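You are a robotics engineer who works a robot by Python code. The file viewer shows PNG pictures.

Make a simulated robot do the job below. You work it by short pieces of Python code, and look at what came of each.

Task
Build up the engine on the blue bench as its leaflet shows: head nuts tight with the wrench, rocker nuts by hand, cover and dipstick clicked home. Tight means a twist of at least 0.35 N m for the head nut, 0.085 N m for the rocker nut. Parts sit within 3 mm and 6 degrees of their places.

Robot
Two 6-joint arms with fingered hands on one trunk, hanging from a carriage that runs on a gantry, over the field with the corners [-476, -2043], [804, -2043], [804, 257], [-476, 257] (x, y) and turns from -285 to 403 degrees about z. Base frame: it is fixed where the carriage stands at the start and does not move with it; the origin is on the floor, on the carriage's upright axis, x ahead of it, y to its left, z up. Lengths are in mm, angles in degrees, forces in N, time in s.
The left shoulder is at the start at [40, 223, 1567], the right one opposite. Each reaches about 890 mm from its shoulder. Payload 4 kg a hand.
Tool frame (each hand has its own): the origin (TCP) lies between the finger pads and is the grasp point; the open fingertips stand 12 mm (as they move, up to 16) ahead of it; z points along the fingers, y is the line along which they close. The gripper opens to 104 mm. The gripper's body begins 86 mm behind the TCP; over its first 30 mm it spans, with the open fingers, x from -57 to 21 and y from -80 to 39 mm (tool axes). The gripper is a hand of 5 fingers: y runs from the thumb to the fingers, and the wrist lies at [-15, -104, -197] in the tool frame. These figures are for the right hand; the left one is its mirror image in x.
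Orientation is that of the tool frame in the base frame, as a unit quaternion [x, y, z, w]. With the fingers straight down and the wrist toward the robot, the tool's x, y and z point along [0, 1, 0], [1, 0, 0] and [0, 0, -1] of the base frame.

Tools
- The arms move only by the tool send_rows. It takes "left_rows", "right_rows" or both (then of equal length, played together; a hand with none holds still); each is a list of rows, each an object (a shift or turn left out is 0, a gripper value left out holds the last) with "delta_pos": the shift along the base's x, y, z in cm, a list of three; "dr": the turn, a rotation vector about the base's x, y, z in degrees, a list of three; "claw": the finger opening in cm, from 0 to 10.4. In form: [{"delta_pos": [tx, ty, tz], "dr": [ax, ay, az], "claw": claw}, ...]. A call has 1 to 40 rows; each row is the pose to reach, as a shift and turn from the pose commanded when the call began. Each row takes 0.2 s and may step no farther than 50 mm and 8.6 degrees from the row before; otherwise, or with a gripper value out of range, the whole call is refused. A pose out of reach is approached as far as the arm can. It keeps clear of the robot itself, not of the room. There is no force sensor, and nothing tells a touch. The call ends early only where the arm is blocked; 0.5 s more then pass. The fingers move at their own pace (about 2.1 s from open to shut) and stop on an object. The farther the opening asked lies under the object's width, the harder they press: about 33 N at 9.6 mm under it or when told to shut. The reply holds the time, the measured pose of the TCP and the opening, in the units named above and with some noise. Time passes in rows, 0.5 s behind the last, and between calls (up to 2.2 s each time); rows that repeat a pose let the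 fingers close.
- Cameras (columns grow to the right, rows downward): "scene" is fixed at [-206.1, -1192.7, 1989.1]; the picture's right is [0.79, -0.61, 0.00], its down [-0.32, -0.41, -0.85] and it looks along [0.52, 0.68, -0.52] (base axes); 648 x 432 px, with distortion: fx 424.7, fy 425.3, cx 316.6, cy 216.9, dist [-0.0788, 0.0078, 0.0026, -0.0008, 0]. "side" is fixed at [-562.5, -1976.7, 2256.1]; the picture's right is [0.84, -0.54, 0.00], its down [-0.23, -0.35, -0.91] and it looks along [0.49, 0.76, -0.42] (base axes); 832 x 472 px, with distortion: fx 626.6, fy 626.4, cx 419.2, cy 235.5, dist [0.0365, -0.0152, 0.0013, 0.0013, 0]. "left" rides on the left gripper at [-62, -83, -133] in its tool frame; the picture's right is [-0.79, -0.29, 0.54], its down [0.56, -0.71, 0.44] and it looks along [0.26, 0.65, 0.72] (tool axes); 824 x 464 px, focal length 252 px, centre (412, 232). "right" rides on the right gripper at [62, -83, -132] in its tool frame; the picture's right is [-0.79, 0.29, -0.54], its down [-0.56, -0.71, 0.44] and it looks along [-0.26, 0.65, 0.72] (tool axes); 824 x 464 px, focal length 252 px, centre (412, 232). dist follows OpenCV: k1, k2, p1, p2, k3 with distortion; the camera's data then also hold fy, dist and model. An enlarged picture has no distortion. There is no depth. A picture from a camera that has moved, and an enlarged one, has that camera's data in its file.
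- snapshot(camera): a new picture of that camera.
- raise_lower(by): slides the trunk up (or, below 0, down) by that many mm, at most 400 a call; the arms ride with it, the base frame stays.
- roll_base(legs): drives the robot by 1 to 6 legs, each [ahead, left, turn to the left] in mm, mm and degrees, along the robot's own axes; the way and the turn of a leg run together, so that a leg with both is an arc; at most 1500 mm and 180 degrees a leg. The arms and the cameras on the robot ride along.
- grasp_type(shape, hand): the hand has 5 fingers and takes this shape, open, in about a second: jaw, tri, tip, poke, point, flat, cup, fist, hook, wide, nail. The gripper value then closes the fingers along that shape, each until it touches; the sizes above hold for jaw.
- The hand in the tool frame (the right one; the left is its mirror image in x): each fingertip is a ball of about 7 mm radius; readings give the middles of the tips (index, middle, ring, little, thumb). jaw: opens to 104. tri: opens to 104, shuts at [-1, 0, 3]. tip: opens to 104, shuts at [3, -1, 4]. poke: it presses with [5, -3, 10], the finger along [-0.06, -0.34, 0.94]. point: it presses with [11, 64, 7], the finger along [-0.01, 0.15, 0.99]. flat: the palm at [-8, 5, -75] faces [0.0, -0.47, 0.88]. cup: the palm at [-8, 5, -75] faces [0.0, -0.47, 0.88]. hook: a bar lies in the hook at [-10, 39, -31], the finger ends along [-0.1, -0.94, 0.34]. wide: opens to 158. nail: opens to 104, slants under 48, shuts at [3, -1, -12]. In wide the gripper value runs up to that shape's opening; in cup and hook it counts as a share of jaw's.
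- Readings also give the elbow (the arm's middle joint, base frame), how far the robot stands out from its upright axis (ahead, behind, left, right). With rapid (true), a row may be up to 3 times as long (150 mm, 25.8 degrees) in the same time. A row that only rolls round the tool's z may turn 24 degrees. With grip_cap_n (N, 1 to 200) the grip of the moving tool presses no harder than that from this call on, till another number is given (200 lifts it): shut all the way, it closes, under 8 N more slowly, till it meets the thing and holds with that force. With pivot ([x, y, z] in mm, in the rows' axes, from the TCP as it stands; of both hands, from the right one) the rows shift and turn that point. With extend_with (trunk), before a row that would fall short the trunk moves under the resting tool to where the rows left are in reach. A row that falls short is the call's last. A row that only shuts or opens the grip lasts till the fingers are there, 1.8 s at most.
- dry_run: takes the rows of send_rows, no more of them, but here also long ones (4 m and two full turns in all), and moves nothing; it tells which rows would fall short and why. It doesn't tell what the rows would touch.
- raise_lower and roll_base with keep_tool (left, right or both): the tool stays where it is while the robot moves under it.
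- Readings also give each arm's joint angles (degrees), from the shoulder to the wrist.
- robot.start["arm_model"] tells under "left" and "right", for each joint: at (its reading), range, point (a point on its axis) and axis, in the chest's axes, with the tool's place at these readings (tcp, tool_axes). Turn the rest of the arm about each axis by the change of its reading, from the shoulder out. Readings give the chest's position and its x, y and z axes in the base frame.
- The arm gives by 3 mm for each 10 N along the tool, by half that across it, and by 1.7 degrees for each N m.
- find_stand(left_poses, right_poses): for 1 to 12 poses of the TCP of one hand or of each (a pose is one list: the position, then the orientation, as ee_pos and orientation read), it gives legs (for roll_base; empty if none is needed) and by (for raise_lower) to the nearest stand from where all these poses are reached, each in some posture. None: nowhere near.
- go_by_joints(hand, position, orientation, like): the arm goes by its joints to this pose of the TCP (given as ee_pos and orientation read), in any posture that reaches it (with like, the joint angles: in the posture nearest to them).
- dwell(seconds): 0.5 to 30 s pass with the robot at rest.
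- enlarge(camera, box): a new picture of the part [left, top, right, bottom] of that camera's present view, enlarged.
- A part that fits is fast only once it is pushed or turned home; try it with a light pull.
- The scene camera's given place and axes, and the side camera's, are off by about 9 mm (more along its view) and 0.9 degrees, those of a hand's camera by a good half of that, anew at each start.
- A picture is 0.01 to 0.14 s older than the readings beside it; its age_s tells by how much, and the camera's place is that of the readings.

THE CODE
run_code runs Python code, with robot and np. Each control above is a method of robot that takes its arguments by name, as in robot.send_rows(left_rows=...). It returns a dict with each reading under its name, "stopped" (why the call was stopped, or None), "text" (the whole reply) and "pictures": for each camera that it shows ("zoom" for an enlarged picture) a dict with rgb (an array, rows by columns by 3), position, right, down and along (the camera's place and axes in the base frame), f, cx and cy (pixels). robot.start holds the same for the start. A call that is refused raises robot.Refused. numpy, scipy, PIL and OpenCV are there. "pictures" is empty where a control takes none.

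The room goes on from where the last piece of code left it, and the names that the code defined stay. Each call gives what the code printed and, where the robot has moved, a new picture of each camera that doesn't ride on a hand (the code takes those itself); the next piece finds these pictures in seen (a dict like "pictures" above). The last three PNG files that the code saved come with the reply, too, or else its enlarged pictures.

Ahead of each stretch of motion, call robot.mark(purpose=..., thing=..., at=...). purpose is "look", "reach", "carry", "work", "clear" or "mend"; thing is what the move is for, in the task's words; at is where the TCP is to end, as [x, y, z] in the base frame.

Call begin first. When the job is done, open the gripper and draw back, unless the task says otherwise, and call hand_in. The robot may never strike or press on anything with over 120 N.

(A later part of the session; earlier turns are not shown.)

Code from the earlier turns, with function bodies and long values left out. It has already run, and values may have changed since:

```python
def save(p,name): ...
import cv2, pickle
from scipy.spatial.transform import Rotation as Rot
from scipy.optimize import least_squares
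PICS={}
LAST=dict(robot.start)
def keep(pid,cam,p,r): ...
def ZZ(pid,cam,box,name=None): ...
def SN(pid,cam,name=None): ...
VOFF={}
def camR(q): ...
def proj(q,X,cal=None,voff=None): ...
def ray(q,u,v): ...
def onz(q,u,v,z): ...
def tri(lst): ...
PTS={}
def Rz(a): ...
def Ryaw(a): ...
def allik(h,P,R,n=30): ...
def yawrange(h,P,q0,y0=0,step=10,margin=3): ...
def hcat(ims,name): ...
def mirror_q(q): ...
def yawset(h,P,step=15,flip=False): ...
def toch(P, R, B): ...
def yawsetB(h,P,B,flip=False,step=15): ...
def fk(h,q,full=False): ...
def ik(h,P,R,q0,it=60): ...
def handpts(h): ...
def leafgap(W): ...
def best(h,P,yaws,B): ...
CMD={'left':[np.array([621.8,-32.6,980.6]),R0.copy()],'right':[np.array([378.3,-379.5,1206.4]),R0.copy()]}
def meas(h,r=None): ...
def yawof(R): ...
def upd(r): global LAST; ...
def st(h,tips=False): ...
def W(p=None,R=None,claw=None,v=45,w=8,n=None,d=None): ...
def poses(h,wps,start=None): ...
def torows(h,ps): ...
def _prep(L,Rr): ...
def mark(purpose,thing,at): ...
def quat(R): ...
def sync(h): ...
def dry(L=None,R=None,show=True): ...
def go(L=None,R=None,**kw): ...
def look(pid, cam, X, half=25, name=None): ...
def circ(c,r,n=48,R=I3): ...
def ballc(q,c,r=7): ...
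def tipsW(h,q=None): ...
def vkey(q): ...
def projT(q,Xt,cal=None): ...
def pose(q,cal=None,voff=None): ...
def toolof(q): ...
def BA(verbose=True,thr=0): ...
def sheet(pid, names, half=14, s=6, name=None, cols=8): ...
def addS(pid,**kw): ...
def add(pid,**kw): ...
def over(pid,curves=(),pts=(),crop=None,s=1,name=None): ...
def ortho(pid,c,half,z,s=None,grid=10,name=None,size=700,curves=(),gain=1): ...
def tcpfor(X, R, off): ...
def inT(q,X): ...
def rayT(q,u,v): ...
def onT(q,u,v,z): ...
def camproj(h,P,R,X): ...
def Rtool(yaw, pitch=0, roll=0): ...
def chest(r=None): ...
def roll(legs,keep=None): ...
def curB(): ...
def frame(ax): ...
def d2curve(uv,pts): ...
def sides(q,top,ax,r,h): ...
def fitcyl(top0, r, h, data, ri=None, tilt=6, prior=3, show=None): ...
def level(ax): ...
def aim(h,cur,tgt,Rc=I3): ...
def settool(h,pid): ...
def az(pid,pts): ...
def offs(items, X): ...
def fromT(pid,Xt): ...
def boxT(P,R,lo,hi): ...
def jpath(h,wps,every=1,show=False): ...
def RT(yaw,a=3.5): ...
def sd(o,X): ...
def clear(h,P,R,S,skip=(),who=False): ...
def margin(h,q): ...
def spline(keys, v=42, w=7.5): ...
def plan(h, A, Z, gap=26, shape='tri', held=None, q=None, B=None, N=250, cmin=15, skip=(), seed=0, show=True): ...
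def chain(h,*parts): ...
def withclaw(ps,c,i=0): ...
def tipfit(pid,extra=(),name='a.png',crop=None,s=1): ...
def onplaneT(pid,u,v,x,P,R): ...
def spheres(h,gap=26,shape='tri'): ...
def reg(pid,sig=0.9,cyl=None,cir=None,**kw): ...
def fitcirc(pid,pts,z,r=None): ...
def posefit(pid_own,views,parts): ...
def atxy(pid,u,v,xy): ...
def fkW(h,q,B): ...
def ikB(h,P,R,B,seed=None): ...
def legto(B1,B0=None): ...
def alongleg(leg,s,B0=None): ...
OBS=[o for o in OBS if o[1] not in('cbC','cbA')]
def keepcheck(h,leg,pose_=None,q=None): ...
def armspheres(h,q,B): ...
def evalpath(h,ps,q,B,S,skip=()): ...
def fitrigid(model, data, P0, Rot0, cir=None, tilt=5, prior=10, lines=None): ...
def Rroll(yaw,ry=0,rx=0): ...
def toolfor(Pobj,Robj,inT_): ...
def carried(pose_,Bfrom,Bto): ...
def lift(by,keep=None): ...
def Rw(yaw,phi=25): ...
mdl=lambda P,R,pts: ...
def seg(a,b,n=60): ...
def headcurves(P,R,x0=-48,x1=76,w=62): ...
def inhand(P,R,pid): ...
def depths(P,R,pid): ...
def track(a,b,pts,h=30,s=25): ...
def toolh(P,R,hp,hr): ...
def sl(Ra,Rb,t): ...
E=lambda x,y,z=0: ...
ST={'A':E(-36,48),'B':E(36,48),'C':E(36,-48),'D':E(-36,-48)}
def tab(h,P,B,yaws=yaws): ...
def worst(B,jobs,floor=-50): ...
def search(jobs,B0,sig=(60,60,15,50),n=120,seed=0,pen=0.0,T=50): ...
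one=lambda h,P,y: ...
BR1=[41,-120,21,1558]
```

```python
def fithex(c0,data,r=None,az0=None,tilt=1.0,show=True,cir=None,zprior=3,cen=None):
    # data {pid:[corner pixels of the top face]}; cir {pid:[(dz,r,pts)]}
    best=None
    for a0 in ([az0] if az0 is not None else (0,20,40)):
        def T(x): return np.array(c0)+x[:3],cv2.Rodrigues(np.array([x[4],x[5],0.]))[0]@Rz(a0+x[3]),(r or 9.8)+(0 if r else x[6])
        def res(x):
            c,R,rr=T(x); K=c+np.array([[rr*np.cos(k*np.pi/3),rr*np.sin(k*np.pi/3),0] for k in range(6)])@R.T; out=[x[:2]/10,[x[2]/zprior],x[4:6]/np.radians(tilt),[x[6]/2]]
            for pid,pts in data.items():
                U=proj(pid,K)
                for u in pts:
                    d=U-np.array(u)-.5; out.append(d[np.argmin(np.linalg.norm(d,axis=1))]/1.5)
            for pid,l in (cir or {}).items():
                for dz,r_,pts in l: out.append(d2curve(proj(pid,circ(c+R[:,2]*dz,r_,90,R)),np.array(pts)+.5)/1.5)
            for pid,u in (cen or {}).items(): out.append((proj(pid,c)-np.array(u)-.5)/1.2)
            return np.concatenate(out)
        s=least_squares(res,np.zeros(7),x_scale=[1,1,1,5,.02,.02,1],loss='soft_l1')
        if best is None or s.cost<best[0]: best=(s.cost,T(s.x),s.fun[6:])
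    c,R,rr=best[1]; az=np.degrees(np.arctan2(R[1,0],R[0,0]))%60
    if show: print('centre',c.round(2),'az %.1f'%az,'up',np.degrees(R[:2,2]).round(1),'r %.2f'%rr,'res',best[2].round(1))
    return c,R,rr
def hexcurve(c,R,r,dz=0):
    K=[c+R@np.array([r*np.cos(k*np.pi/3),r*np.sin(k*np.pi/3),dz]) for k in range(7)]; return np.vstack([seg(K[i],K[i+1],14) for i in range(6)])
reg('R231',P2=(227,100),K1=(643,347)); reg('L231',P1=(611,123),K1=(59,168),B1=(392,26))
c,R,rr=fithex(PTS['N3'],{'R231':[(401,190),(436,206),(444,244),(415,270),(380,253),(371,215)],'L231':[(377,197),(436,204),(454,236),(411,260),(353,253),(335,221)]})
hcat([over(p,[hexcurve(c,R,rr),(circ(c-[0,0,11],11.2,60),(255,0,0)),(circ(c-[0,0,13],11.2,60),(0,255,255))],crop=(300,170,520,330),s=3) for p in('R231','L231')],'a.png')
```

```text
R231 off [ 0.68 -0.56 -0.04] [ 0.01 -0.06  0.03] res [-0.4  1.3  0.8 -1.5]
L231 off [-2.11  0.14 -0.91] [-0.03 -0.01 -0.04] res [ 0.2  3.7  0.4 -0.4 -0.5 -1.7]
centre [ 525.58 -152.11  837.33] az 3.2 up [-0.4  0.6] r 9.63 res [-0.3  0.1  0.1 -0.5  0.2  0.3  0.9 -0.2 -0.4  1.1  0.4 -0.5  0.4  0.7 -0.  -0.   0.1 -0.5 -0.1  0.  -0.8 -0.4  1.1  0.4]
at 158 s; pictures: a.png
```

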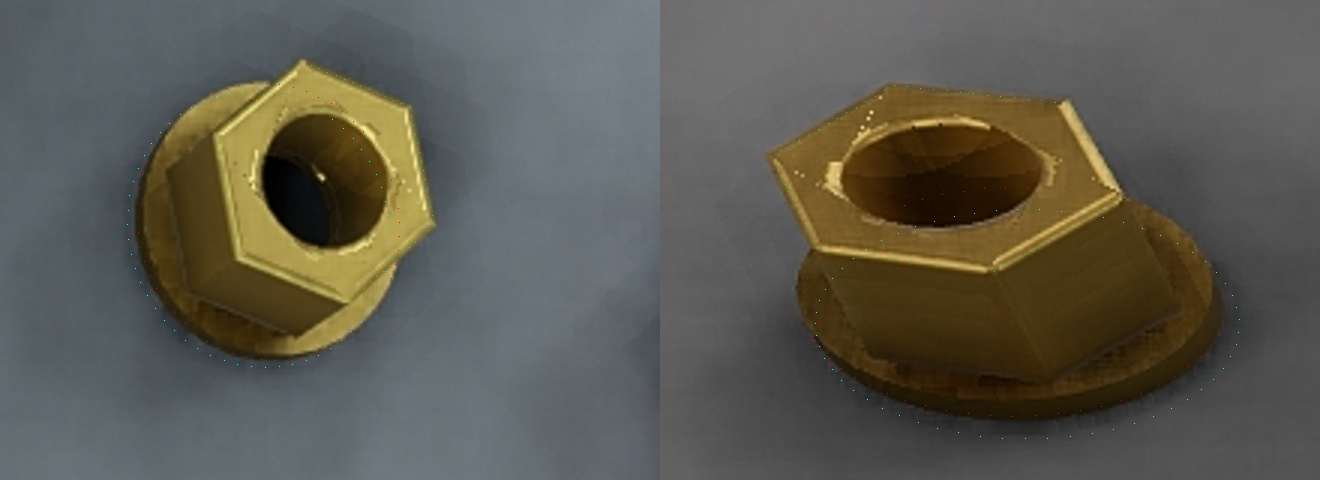

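```python
PTS['N3']=c.copy(); OFFR=np.array([-1.1,0.8,0]); OFFL=np.array([1.3,0.8,0])
Rn=RT(90); Pn=c+[0,0,0.4]-Rn@OFFR; print(Pn)
P0=CMD['right'][0].copy(); R0r=CMD['right'][1].copy()
ps=spline([(P0,R0r),(Pn+[-4,-8,95],Rn),(Pn+[0,0,50],Rn),(Pn+[0,0,18],Rn)],v=32); ps=[(p,R,30) for p,R,_ in ps]
print([clear('right',p,R,spheres('right',max(30,100-12*i)),who=True) for i,(p,R,_) in enumerate(ps)])
go(None,ps+[ps[-1]],cap=12); st('right',True)
ZZ('R233','right',[320,225,470,335],'a.png'); look('L233','left',c+[0,0,10],25,'b.png')
```

```text
[ 524.48 -152.91  837.68]
[(np.float64(77.9), 'engine'), (np.float64(88.7), 'engine'), (np.float64(72.6), 'P1'), (np.float64(51.8), 'P1'), (np.float64(38.5), 'P1'), (np.float64(36.3), 'P1'), (np.float64(17.8), 'bench')]
right t 161.1 pos [ 527.5 -152.8  850.9] yaw 89.9 err [ 3.02  0.11 -4.78] [-0.06  0.   -0.11] gap 29.1 q [17, 5, 0, 47, 51, -60, -95]
right t 161.1 pos [ 527.5 -152.8  850.9] yaw 89.9 err [ 3.02  0.11 -4.78] [-0.06  0.   -0.11] gap 29.1 q [17, 5, 0, 47, 51, -60, -95]
   tips [[7.0, 22.3, 4.0], [-9.9, 21.6, 4.2], [-25.8, -6.8, -55.6], [-42.1, -10.2, -62.0], [0.5, -22.2, 3.0]]
at 161 s; pictures: scene, side, a.png, b.png
```

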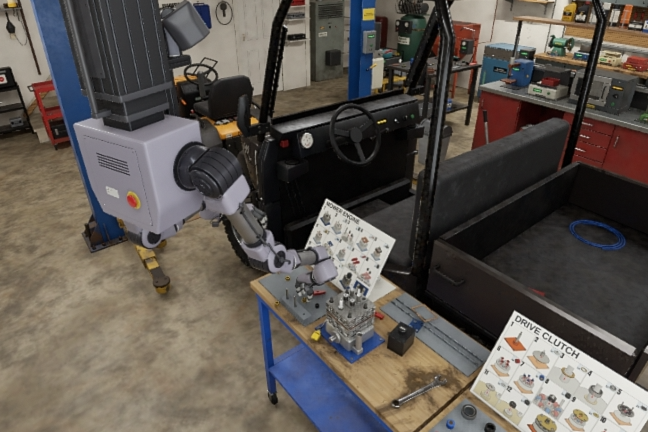

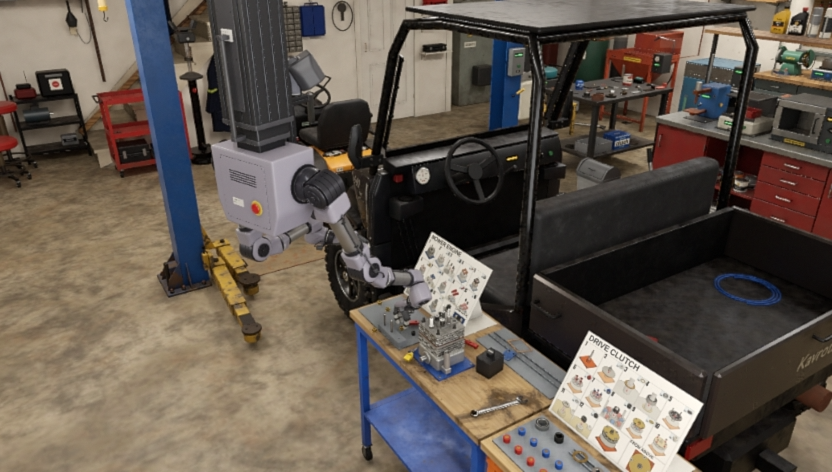

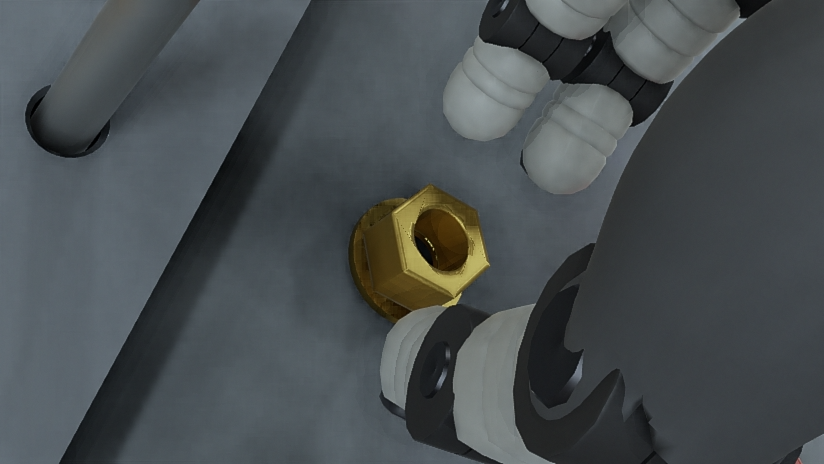

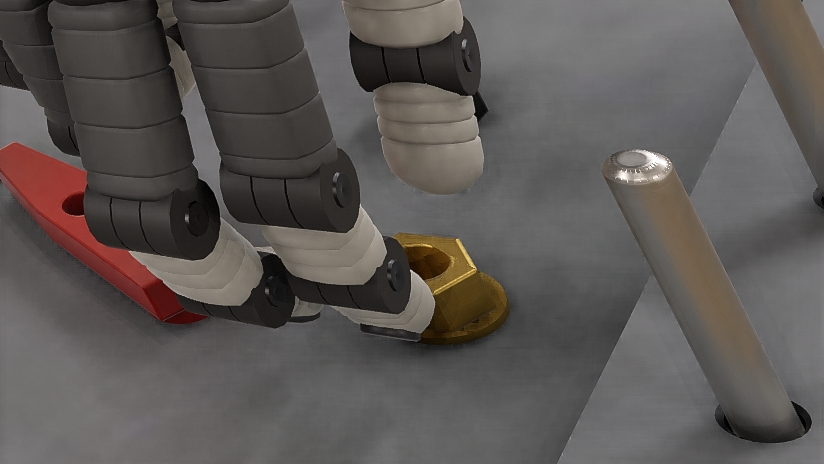

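```python
def reghex(pid,c,R,rr,pts,sig=1.0):
    q=PICS[pid]; pose(q); vk=q['vk']; K=c+np.array([[rr*np.cos(k*np.pi/3),rr*np.sin(k*np.pi/3),0] for k in range(6)])@R.T
    l=[o for o in OBS if o[0]==pid and o[1] in PTS]
    def res(x):
        VOFF[vk]=x; U=proj(pid,K); out=[x[:3]/sig,x[3:]/np.radians(.08)]+[(proj(o[0],PTS[o[1]])-o[2:])/1.2 for o in l]
        for u in pts:
            d=U-np.array(u)-.5; out.append(d[np.argmin(np.linalg.norm(d,axis=1))]/2)
        return np.concatenate(out)
    s=least_squares(res,np.zeros(6),x_scale=[1,1,1,.002,.002,.002],loss='soft_l1'); VOFF[vk]=s.x; print(pid,'off',s.x[:3],'res',s.fun[6:].round(1))
cN,RN,rN=c,Rz(3.2),9.63
reghex('R233',cN,RN,rN,[(431,184),(477,210),(490,264),(453,297),(403,271),(391,214)])
print(toolof('R233')[0]); settool('right','R233')
go(None,[W(Pn+[0,0,5],n=1),W(Pn,n=1)]); 
ZZ('R234','right',[320,225,470,335]); 
over('R234',[hexcurve(cN,RN,rN)],name='a.png'); look('L234','left',c+[0,0,10],25,'b.png')
```

```text
R233 off [ 0.29 -0.01 -0.11] res [-0.6  0.1 -0.5  0.3 -0.7  0.8  0.4  0.1  0.5 -0.3  0.8 -0.9]
[ 527.35 -153.57  850.64]
right t 161.8 pos [ 523.2 -153.2  839.8] yaw 89.9 err [-1.28 -0.29  2.12] [-0.06  0.   -0.11] gap 29.8 q [18, 5, 0, 43, 52, -58, -98]
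at 162 s; pictures: scene, side, a.png, b.png
```

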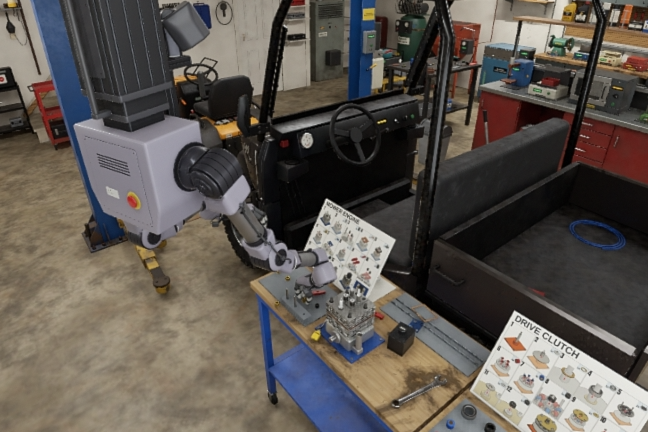

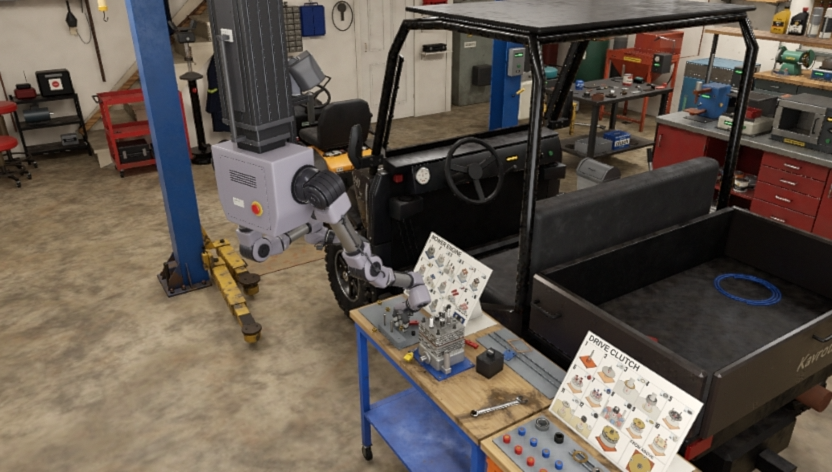

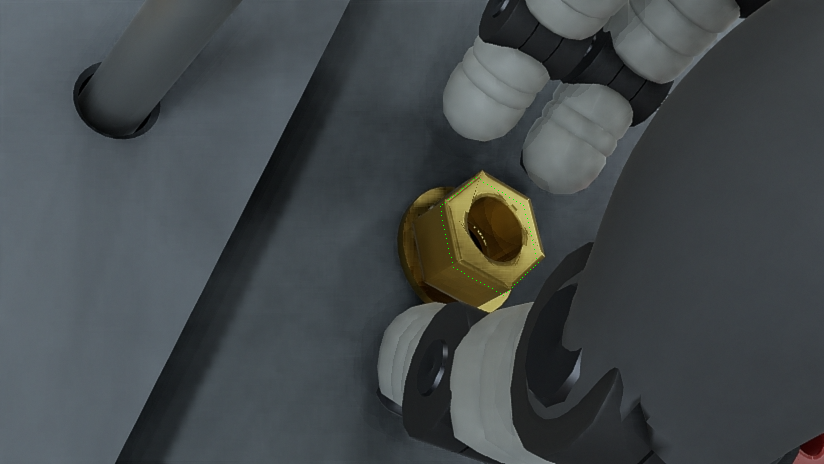

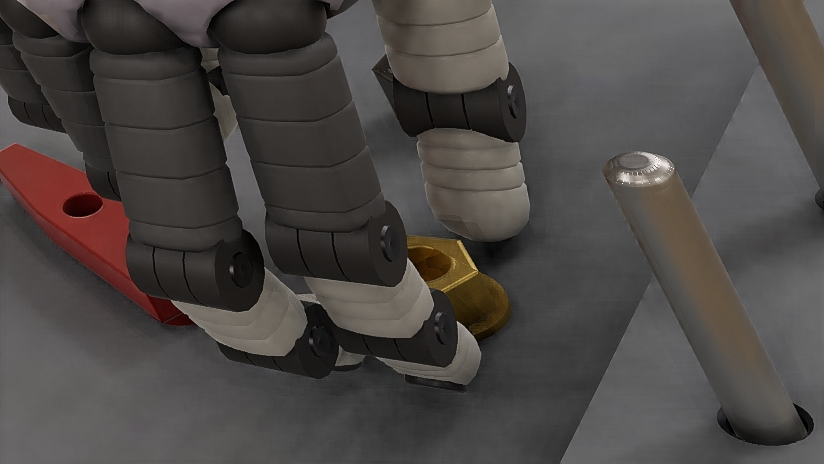

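```python
reghex('R234',cN,RN,rN,[(482,171),(529,199),(545,256),(508,291),(459,262),(444,202)])
print(toolof('R234')[0],Pn); settool('right','R234')
go(None,[W(Pn,n=1),W(claw=0,n=1),W(n=2)],cap=12); st('right',True)
mark('carry','head nut',(ST['D']+[0,0,12]).tolist())
go(None,[W(d=[0,0,8],n=1),W(d=[0,0,17],n=1)]); st('right',True)
ZZ('R235','right',[320,225,470,335],'a.png'); look('L235','left',c+[0,0,20],25,'b.png')
```

```text
R234 off [-0.11 -0.52 -1.12] res [-0.2  0.6 -0.1  0.5 -0.9  0.6  0.6 -0.6 -0.3 -0.2  0.6 -0.5]
[ 524.03 -152.8   839.35] [ 524.48 -152.91  837.68]
right t 163.7 pos [ 523.3 -153.   839.2] yaw 89.9 err [-1.18 -0.09  1.52] [-0.41  0.   -0.11] gap 10.2 q [19, 5, 0, 42, 52, -58, -98]
right t 163.7 pos [ 523.3 -153.   839.2] yaw 89.9 err [-1.18 -0.09  1.52] [-0.41  0.   -0.11] gap 10.2 q [19, 5, 0, 42, 52, -58, -98]
   tips [[6.7, 11.9, 3.8], [-10.1, 10.5, 2.9], [-25.5, -6.5, -60.5], [-42.1, -10.0, -65.6], [0.0, -13.6, 2.7]]
right t 164.6 pos [ 521.6 -151.3  863.3] yaw 89.9 err [-2.88  1.61  0.62] [-0.18  0.   -0.11] gap 9.6 q [13, 5, 0, 56, 49, -63, -90]
right t 164.6 pos [ 521.6 -151.3  863.3] yaw 89.9 err [-2.88  1.61  0.62] [-0.18  0.   -0.11] gap 9.6 q [13, 5, 0, 56, 49, -63, -90]
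   tips [[6.7, 11.9, 3.8], [-10.1, 10.5, 2.9], [-27.0, -4.0, -65.9], [-43.2, -7.4, -70.4], [0.0, -13.6, 2.7]]
at 165 s; pictures: scene, side, a.png, b.png
```

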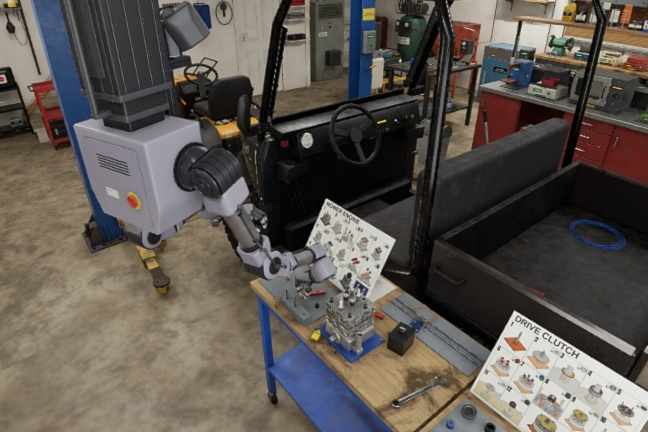

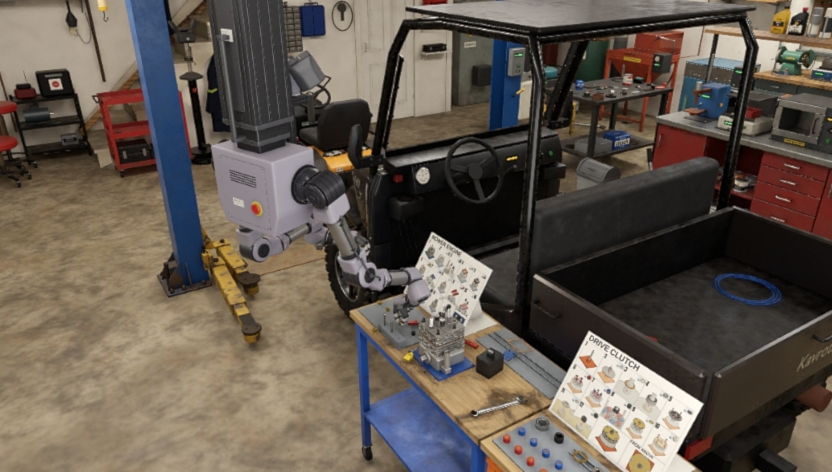

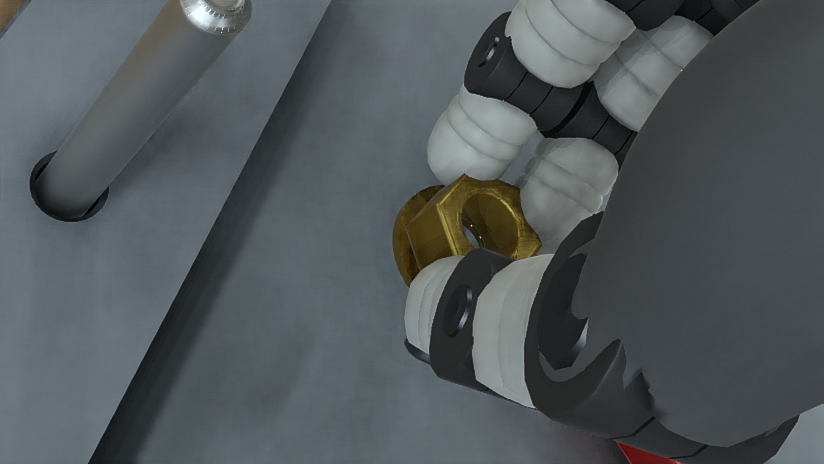

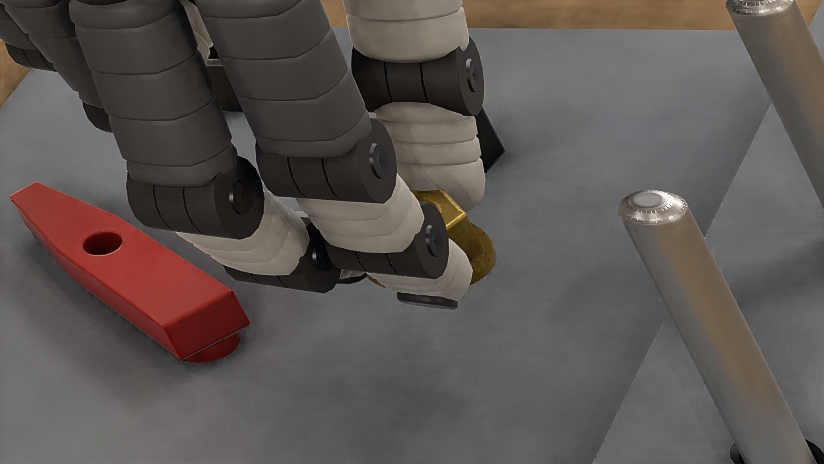

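```python
reg('L235',K1=(102,242.5),P1=(650,199))
reg('R235',P2=(215,2))
p,R=toolof('R235')
c,Rh,rr=fithex(p+[1,1,-1],{'R235':[(466,175),(437,203),(541,243)],'L235':[(442,191),(465,215)]},r=9.63,az0=3,tilt=6,cir={'R235':[(-11.3,11,[(420,192),(400,213),(392,240),(398,268)]),(0,5.4,[(481,192),(461,215),(515,218),(519,238)])],'L235':[(-10,11,[(494,248),(487,231)])]})
print('in tool',R.T@(c-p),'axis in tool',R.T@Rh[:,2])
hcat([over(p_,[hexcurve(c,Rh,rr),(circ(c-Rh[:,2]*11.3,11,60,Rh),(255,0,0)),(circ(c,5.4,40,Rh),(0,255,255))],crop=(360,150,580,320),s=3) for p_ in('R235','L235')],'a.png')
```

```text
L235 off [-1.65 -0.04 -1.41] [ 0.    0.02 -0.1 ] res [ 0.3 -1.6  0.   0.9]
R235 off [-0.5  -0.13 -0.13] [-0.    0.01  0.  ] res [-0.1 -0. ]
centre [ 522.17 -151.31  861.75] az 10.6 up [-2.6  2.3] r 9.63 res [ 1.  -4.4 -0.6 -0.1 -0.9  0.7 -1.8 -3.6  0.2 -0.2  0.7 -0.9  0.4  0.4  0.1 -1.   0.3  1.1  0.4  1.1]
in tool [-0.16  0.73  1.88] axis in tool [ 0.05  0.1  -0.99]
at 165 s; pictures: a.png
```

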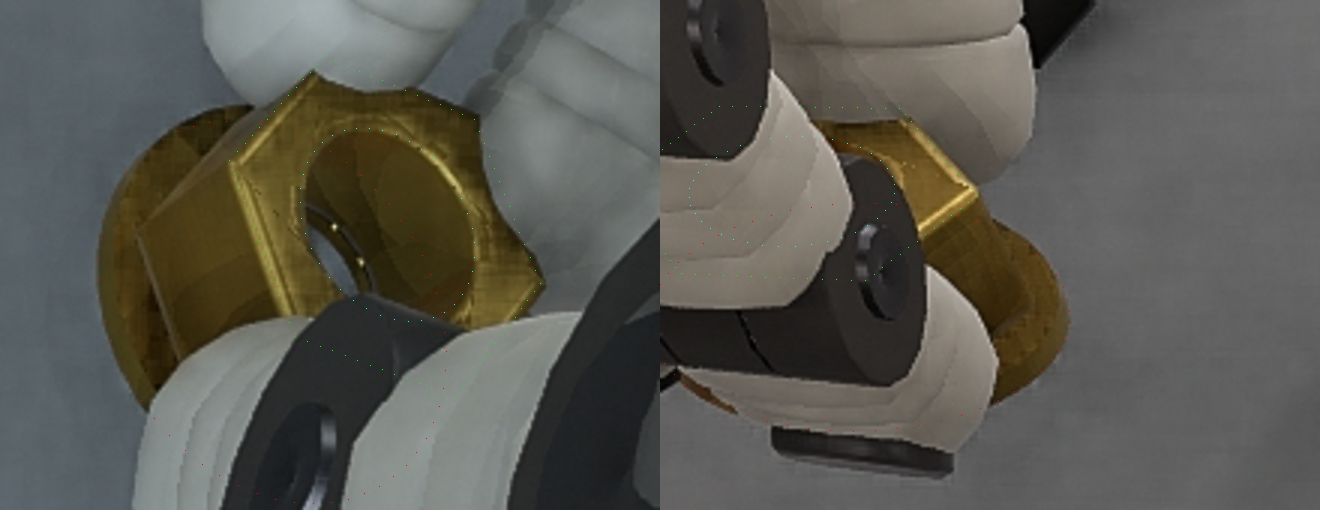

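```python
c,Rh,rr=fithex(p+[1,1,-1],{'R235':[(437,203),(541,243)],'L235':[(465,215)]},r=9.63,az0=8,tilt=6,cir={'R235':[(-11.3,11,[(420,192),(400,213),(392,240),(398,268)]),(0,5.4,[(481,192),(461,215),(515,218),(519,238)])],'L235':[(-10,11,[(494,248),(487,231)])]})
nT=R.T@(c-p); nA=R.T@Rh[:,2]; print(nT,nA)
def evalp(h,ps,S,skip=(),B=None,show=True):
    B=B or curB(); q=np.array(LAST[h+'_joint angles']); o=[]
    for p,R,_ in ps:
        q0=q; q,e=ik(h,*toch(p,R,B),q); o.append((margin(h,q) if e<.3 else -99,np.abs(q-q0).max(),clear(h,p,R,S,skip)))
        if show: print(p.round(0),round(yawof(R)),'m %.0f step %.0f'%o[-1][:2],clear(h,p,R,S,skip,who=True),q.round(0))
    o=np.array(o); print('min margin %.1f max step %.0f min clear %.1f'%(o[:,0].min(),o[:,1].max(),o[:,2].min())); return o
Sn=np.vstack([spheres('right',12),[[0,0,8,11]]])
P0=CMD['right'][0].copy(); R0r=CMD['right'][1].copy()
Rd=RT(55); Pd=np.array([*PTS['sD'][:2],996.3+11.5+8])-Rd@nT
keys=[(P0,R0r),(np.array([518,-165,930.]),RT(85)),(np.array([495,-250,1010.]),RT(72)),(np.array([468,-350,1032.]),RT(60)),(np.array([472,-420,1032.]),RT(55)),(Pd+[-8,0,10],Rd),(Pd,Rd)]
ps=spline(keys); evalp('right',ps,Sn); dry(None,ps)
```

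```text
centre [ 522.17 -151.31  861.93] az 11.1 up [-2.2  2.8] r 9.63 res [ 0.  -0.2 -0.6  0.3 -0.1 -1.1  0.6 -0.9  0.6  0.7 -0.1 -0.5  0.   0.8  0.3  0.5]
[-0.17  0.73  1.71] [ 0.04  0.11 -0.99]
[ 521. -158.  904.] 87 m 20 step 16 (np.float64(39.7), 'P1') [  7.   6.   0.  72.  47. -67. -80.]
[ 516. -171.  943.] 83 m 21 step 14 (np.float64(47.9), 'P2') [  2.   8.   0.  85.  46. -70. -71.]
[ 509. -196.  975.] 79 m 25 step 11 (np.float64(70.8), 'P2') [ -4.  12.   0.  96.  47. -71. -62.]
[ 501. -229.  999.] 75 m 31 step 8 (np.float64(78.0), 'engine') [ -9.  18.   0. 104.  50. -68. -54.]
[ 490. -265. 1016.] 70 m 30 step 8 (np.float64(56.3), 'engine') [-16.  26.   0. 110.  53. -62. -47.]
[ 477. -303. 1026.] 65 m 25 step 9 (np.float64(38.8), 'engine') [-24.  35.   0. 114.  56. -53. -40.]
[ 468. -344. 1032.] 61 m 18 step 12 (np.float64(31.4), 'sA') [-32.  45.   0. 116.  59. -41. -33.]
[ 469. -385. 1032.] 58 m 12 step 11 (np.float64(15.3), 'plug') [-38.  54.   0. 114.  64. -30. -30.]
[ 474. -426. 1032.] 55 m 6 step 10 (np.float64(12.0), 'plug') [-44.  63.   0. 110.  74. -19. -32.]
[ 501. -446. 1017.] 55 m 8 step 14 (np.float64(2.5), 'sD') [-35.  60.   0. 102.  87. -27. -47.]
min margin 5.8 max step 16 min clear 2.5
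dry(10): every row is in reach
at 165 s; pictures: scene, side
```

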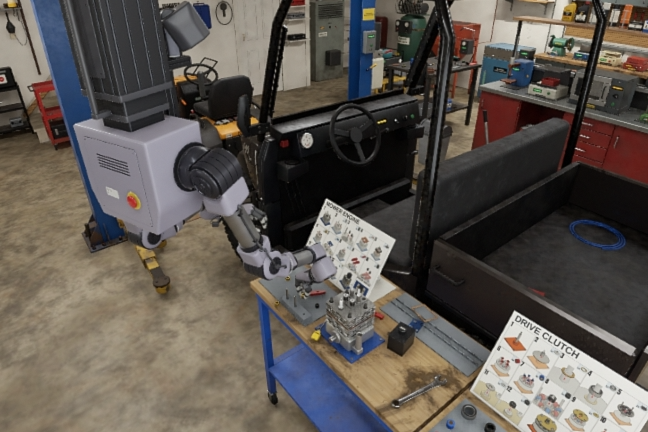

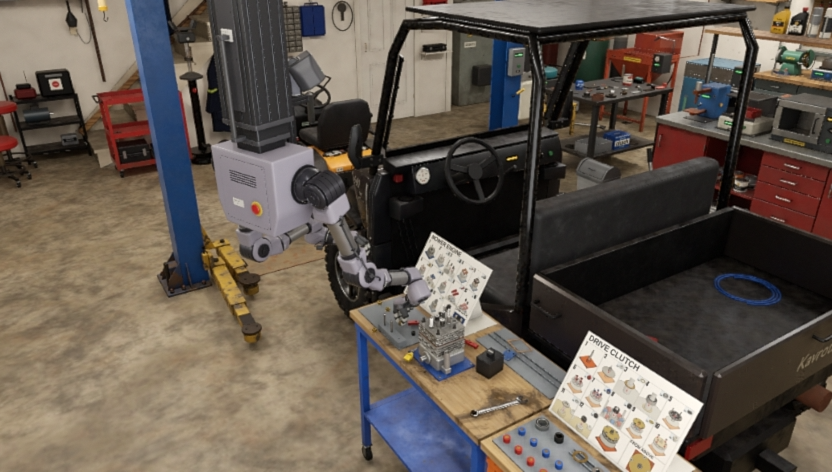

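```python
def Rlev(yaw,ax):
    R=Ryaw(yaw); a=R@np.array(ax)/np.linalg.norm(ax); v=np.cross(a,[0,0,1.]); s=np.linalg.norm(v)
    return Rot.from_rotvec(v/s*np.arcsin(s)).as_matrix()@R if s>1e-9 else R
nA=np.array([0.03,0.10,-1]); Rd=Rlev(55,nA); Pd=np.array([*PTS['sD'][:2],996.3+11.5+10])-Rd@nT
sync('right'); P0=CMD['right'][0].copy(); R0r=CMD['right'][1].copy()
keys=[(P0,R0r),(np.array([518,-165,930.]),RT(85)),(np.array([495,-250,1010.]),RT(72)),(np.array([468,-350,1032.]),RT(60)),(np.array([474,-424,1032.]),Rd),(Pd+[-6,0,8],Rd)]
ps=spline(keys)+[(Pd,Rd,None)]
go(None,ps); st('right',True)
ZZ('R236','right',[320,225,470,335],'a.png'); SN('R237','right','b.png')
hcat([look('S236','scene',PTS['sD']+[0,0,8],30)['rgb'],look('D236','side',PTS['sD']+[0,0,8],30)['rgb']],'c.png')
```

```text
right t 167.3 pos [ 500.9 -446.5 1016.7] yaw 55.1 err [ 0.37 -0.02 -2.73] [ 0.43 -0.18  0.16] gap 10.9 q [-34, 62, 0, 99, 101, -27, -58]
right t 167.3 pos [ 500.9 -446.5 1016.7] yaw 55.1 err [ 0.37 -0.02 -2.73] [ 0.43 -0.18  0.16] gap 10.9 q [-34, 62, 0, 99, 101, -27, -58]
   tips [[6.7, 11.9, 3.8], [-10.1, 10.5, 2.9], [-27.0, -4.0, -65.9], [-42.7, -7.5, -71.5], [0.0, -13.6, 2.7]]
at 167 s; pictures: scene, side, a.png, b.png, c.png
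```

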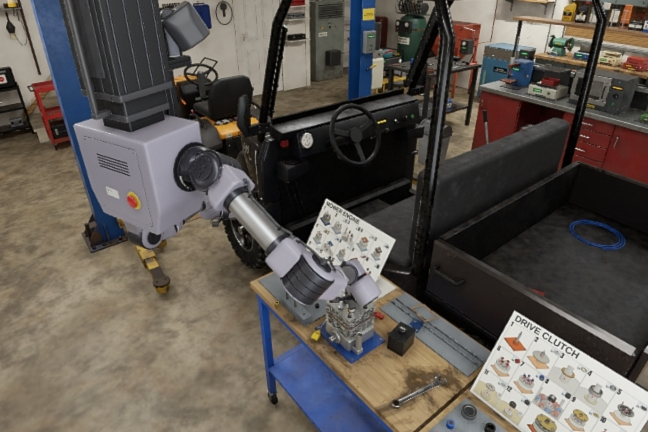

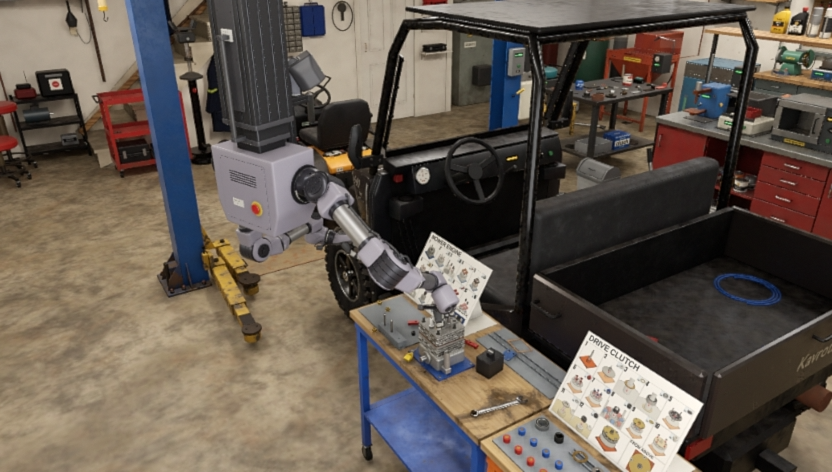

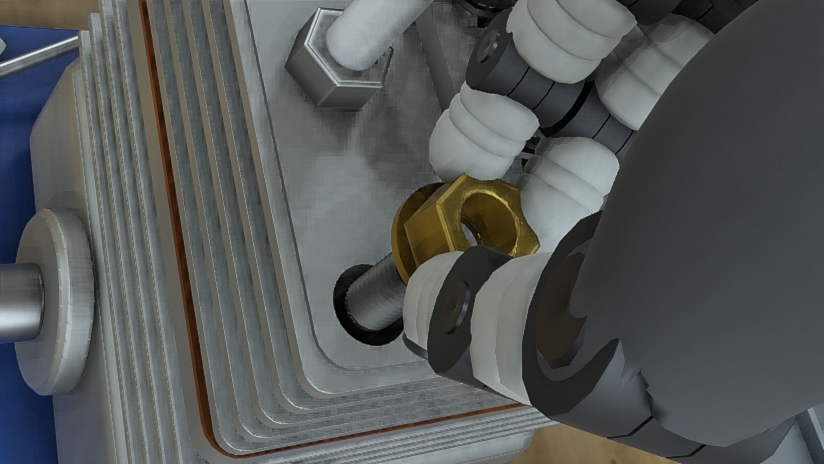

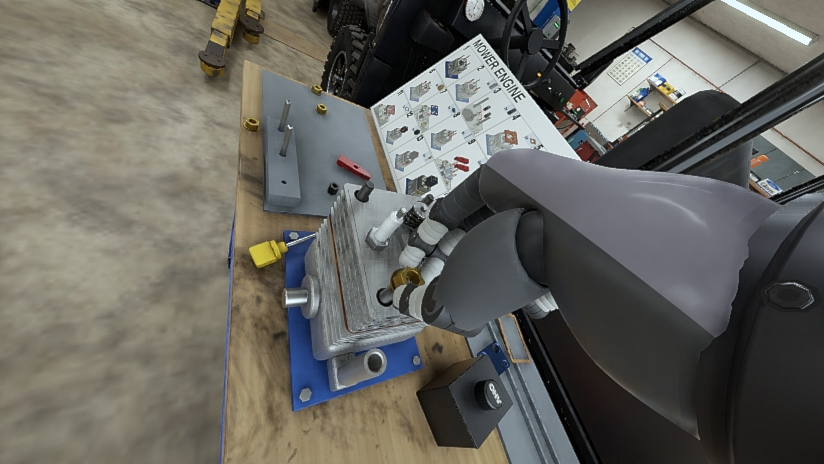

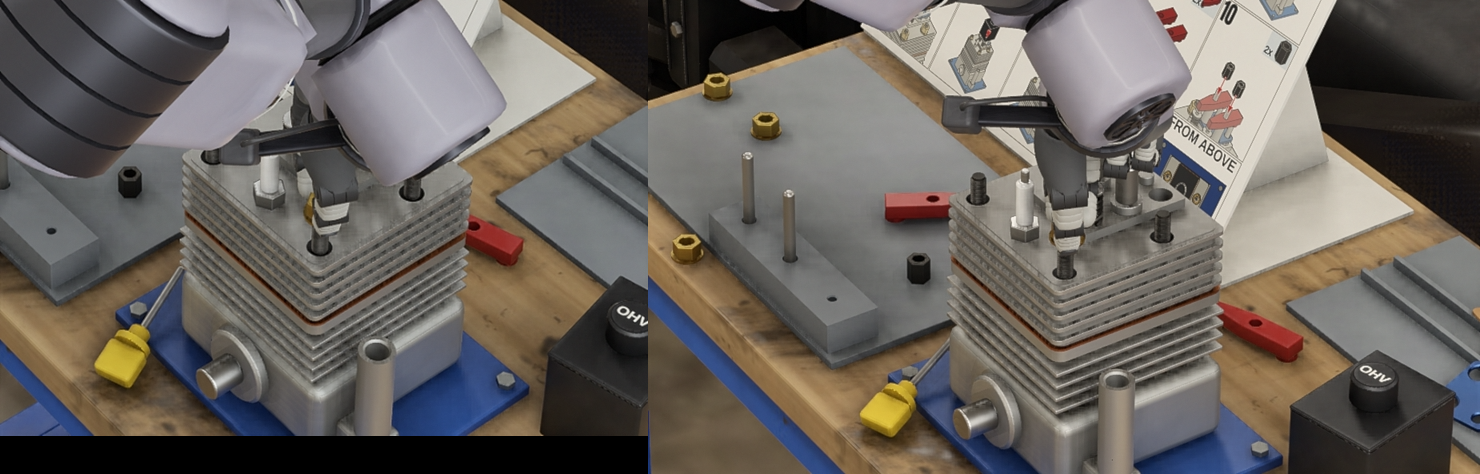

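```python
ZZ('R238','right',[290,330,440,415],'a.png'); ZZ('R239','right',[280,170,430,255],'b.png'); look('L239','left',PTS['sD']+[0,0,10],30,'c.png')
```

```text
at 167 s; pictures: a.png, b.png, c.png
```

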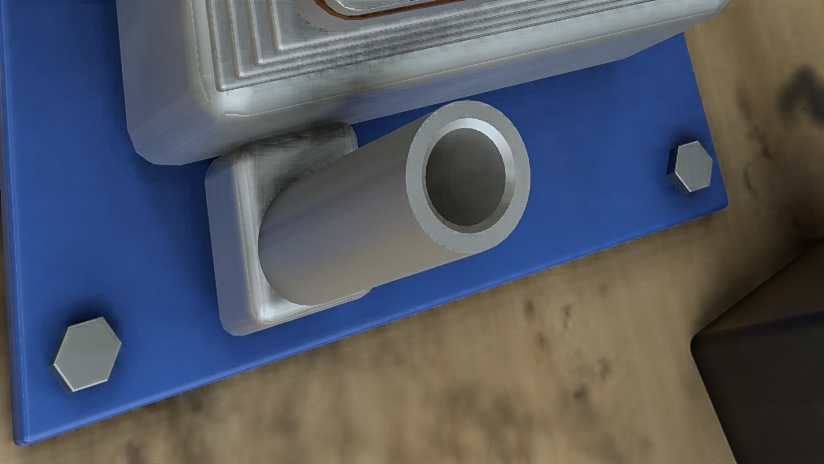

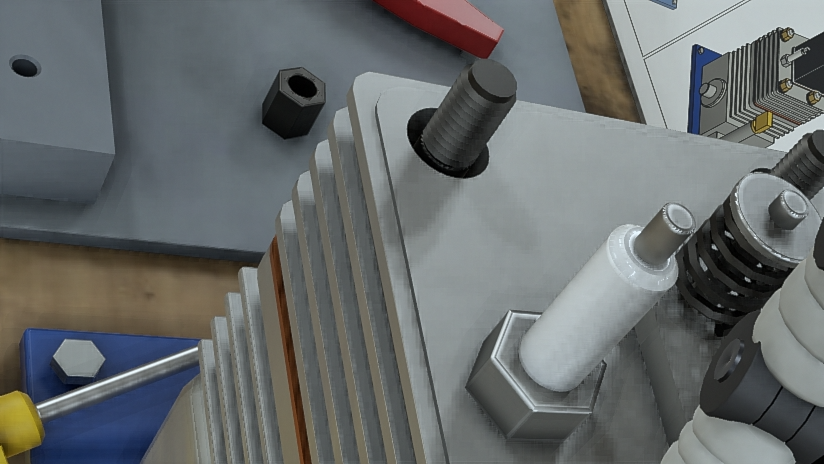

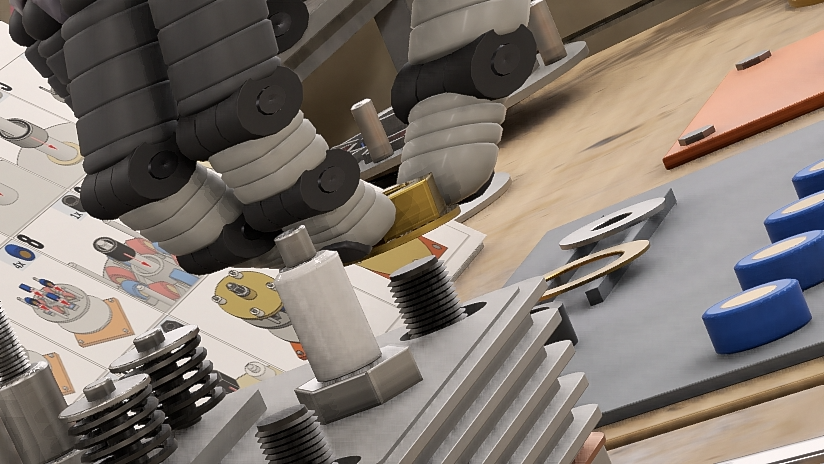

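```python
def regv(pids,sig=0.9,cir=None,cyl=None):
    # joint registration of several pictures of one view; cir/cyl: {pid:[(X,r,pts)]}
    q=PICS[pids[0]]; [pose(PICS[p]) for p in pids]; vk=q['vk']; l=[o for o in OBS if o[0] in pids and o[1] in PTS]
    def res(x):
        VOFF[vk]=x; out=[x[:3]/sig,x[3:]/np.radians(.1)]+[(proj(o[0],PTS[o[1]])-o[2:])/1.2 for o in l]
        for pid,ll in (cyl or {}).items():
            for (X,r,pts) in ll:
                s=[d2curve(proj(pid,c),np.array(pts)+.5) for c in sides(pid,np.array(X),np.array([0,0,1.]),r,80)]; out.append(np.where(np.abs(s[0])<np.abs(s[1]),s[0],s[1])/1.5)
        for pid,ll in (cir or {}).items():
            for (X,r,pts) in ll: out.append(d2curve(proj(pid,circ(X,r,90)),np.array(pts)+.5)/1.5)
        return np.concatenate(out)
    s=least_squares(res,np.zeros(6),x_scale=[1,1,1,.002,.002,.002],loss='soft_l1'); VOFF[vk]=s.x; print(pids[0],'off',s.x[:3],np.degrees(s.x[3:]),'res',s.fun[6:].round(1))
add('R238',bFR=(88.5,354),bBR=(693,166),tube=(468,177)); add('R239',sA=(493.5,79),Eplug=(679,216.5),Ev1=(794,203),bFL=(78,358),B1=(302,86))
regv(['R238','R239','R236'],cyl={'R236':[(PTS['sD'],4.8,[(360,277),(380,260),(385,330),(400,318)])]})
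add('L239',sD=(413.5,265),sA=(283,417),Eplug=(290,231),Ev2=(148,335),Ev1=(98,384)); regv(['L239'])
p,R=toolof('R236'); print(p)
c,Rh,rr=fithex(p+R@nT,{'R236':[(436,203),(540,243)],'L239':[(431,175)]},r=9.63,az0=(11-35)%60,tilt=6,cir={'R236':[(-11.3,11,[(419,191),(399,212),(391,240),(397,268)]),(0,5.4,[(480,191),(460,215),(514,217),(518,238)])],'L239':[(-11.3,11,[(440,224),(400,243),(380,249)]),(-9.8,11,[(459,207)])]})
print('in tool',R.T@(c-p),'axis in tool',R.T@Rh[:,2],'bottom',c-11.3*Rh[:,2],'stud',PTS['sD'])
hcat([over(p_,[hexcurve(c,Rh,rr),(circ(c-Rh[:,2]*11.3,11,60,Rh),(255,0,0)),(circ(c,5.4,40,Rh),(0,255,255)),(circ(PTS['sD'],4.3,40),(255,255,0))],crop=(320,150,560,350),s=3) for p_ in('R236','L239')],'a.png')
```

```text
R238 off [ 0.18  0.06 -2.33] [ 0.03 -0.06 -0.01] res [-0.7  1.8  1.6  0.2  0.8 -1.1  0.7  1.3 -1.4  1.3 -0.  -0.1  0.3 -1.  -0.  -2.3 -0.1  0.5 -1.9 -1.1]
L239 off [-0.83 -0.56 -0.37] [ 0.09 -0.01 -0.1 ] res [-0.3  1.9 -0.3 -0.7  1.   1.7 -0.1 -1.   0.2 -0.6]
[ 502.2  -446.94 1016.59]
centre [ 501.17 -447.   1016.71] az 37.1 up [-1.8 -1.1] r 9.63 res [-0.9  0.6  0.3  0.1 -1.1  0.3  0.2 -1.   0.1  0.1  0.3 -0.9 -0.4  0.2  0.8  0.6 -0.9  1.7]
in tool [ 0.82 -0.62 -0.16] axis in tool [ 0.05  0.07 -1.  ] bottom [ 501.52 -446.77 1005.41] stud [ 501.14 -445.81  996.23]
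at 167 s; pictures: a.png
```

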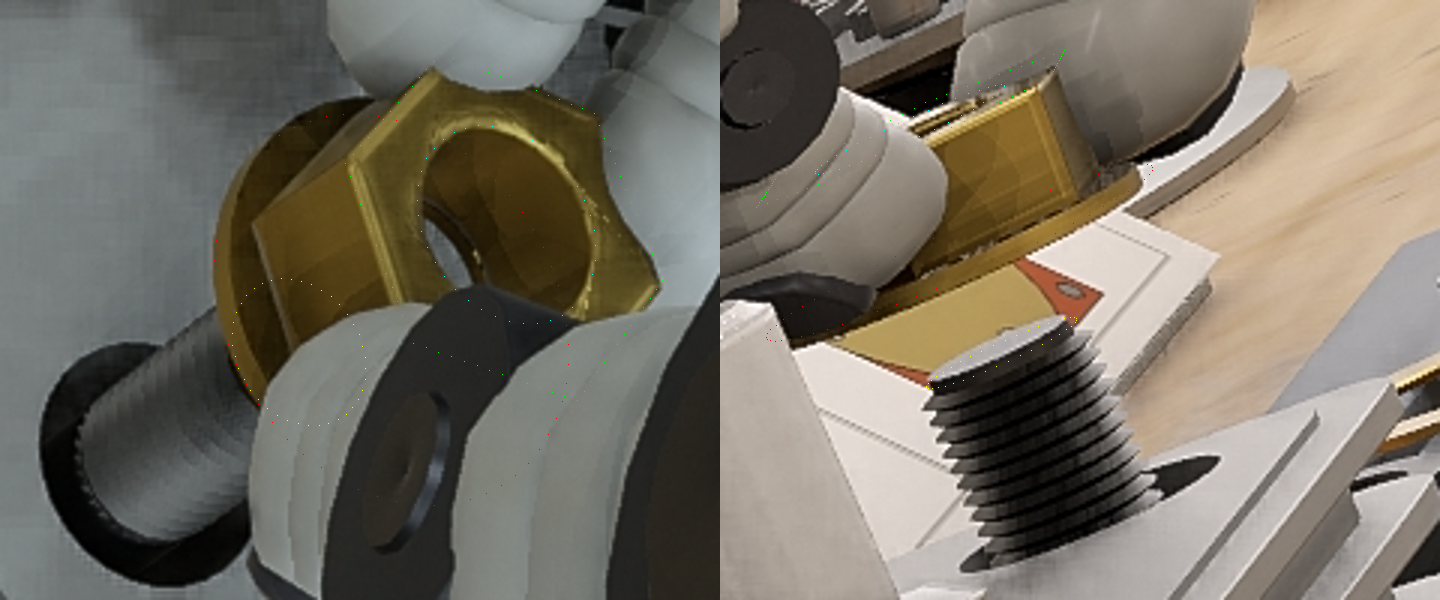

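```python
nT=R.T@(c-p); nA=np.array([0.04,0.08,-1]); settool('right','R236')
Rd=Rlev(55,nA); Pd=np.array([*PTS['sD'][:2],996.3+11.3])-Rd@nT
go(None,[W(Pd+[0,0,3],Rd,n=1),W(Pd-[0,0,5],n=3)]); st('right',True)
def pair(tag,X,hl=18):
    a=ZZ('R'+tag,'right',[320,225,470,335]); b=look('L'+tag,'left',X,hl); save(a,'a.png'); save(b,'b.png')
pair('240',PTS['sD']+[0,0,0])
```

```text
right t 168.4 pos [ 500.4 -446.6 1004.4] yaw 55.2 err [-1.77 -0.84  1.94] [ 0.32 -0.12  0.27] gap 10.8 q [-32, 58, 0, 97, 95, -31, -56]
right t 168.4 pos [ 500.4 -446.6 1004.4] yaw 55.2 err [-1.77 -0.84  1.94] [ 0.32 -0.12  0.27] gap 10.8 q [-32, 58, 0, 97, 95, -31, -56]
   tips [[6.7, 11.9, 3.8], [-10.1, 10.5, 2.9], [-27.0, -4.0, -65.9], [-42.7, -7.5, -71.5], [0.0, -13.6, 2.7]]
at 168 s; pictures: scene, side, a.png, b.png
```

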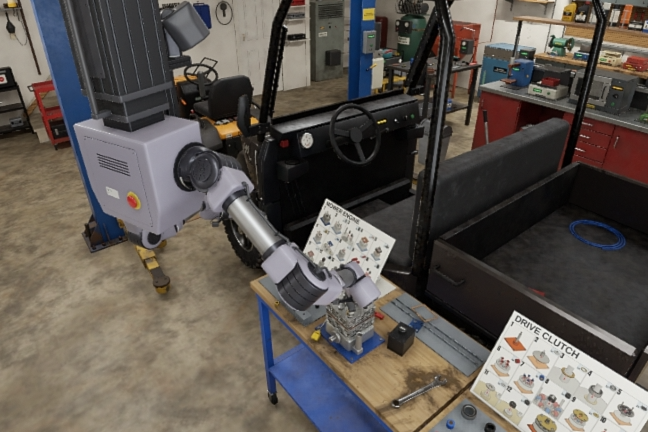

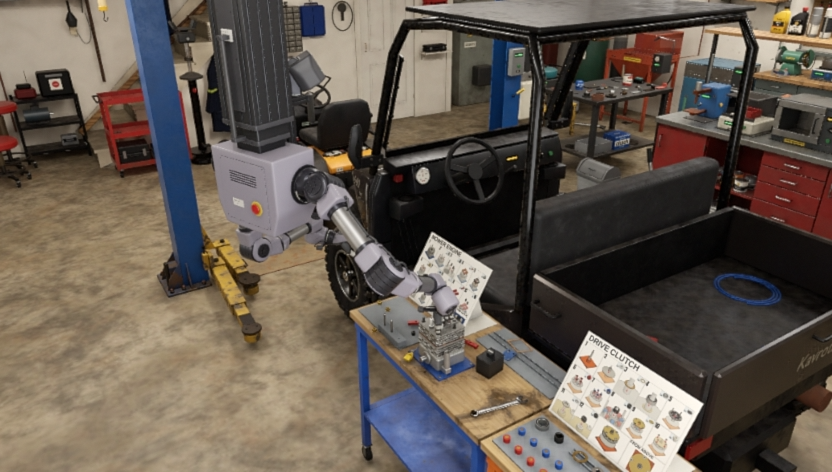

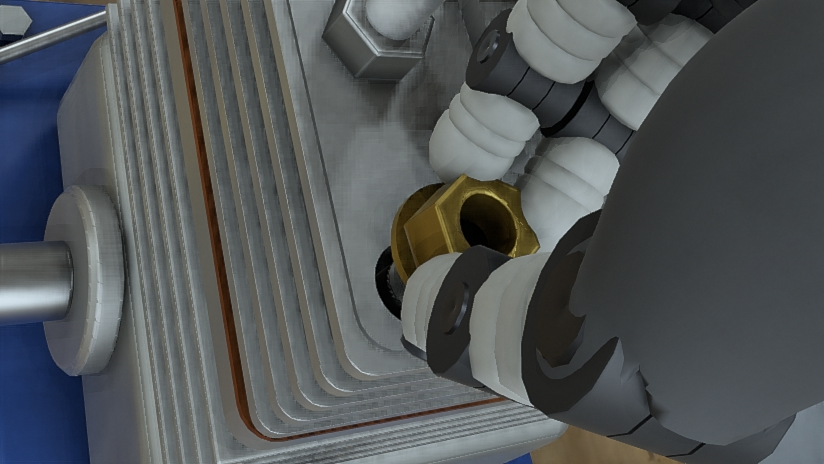

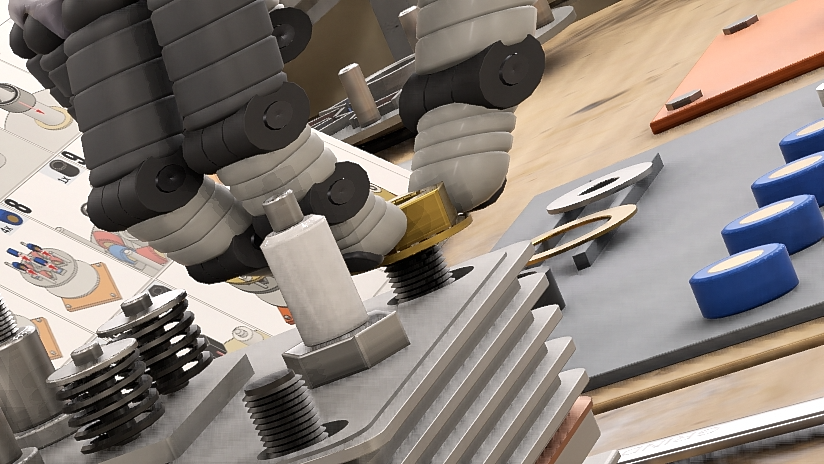

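```python
def nutz(pid,pts,s='sD',r=11,z0=990):
    f=lambda z:d2curve(proj(pid,circ(np.array([*PTS[s][:2],z[0]]),r,120)),np.array(pts)+.5)
    o=least_squares(f,[z0]); return o.x[0].round(2),o.fun.round(1)
print(nutz('L240',[(440,241),(410,255),(465,225)]))
go(None,[W(d=[0,0,-5],n=2)]); st('right',True)
pair('241',PTS['sD']+[0,0,0])
```

```text
(np.float64(989.2), array([-2. , -2.8,  4.7]))
right t 169.0 pos [ 501.1 -447.  1000. ] yaw 55.2 err [-1.07 -1.24  2.54] [ 0.58 -0.08  0.27] gap 10.8 q [-30, 56, 0, 96, 95, -32, -57]
right t 169.0 pos [ 501.1 -447.  1000. ] yaw 55.2 err [-1.07 -1.24  2.54] [ 0.58 -0.08  0.27] gap 10.8 q [-30, 56, 0, 96, 95, -32, -57]
   tips [[6.7, 11.9, 3.8], [-10.1, 10.5, 2.9], [-27.0, -4.0, -65.9], [-42.7, -7.5, -71.5], [0.0, -13.6, 2.7]]
at 169 s; pictures: scene, side, a.png, b.png
```

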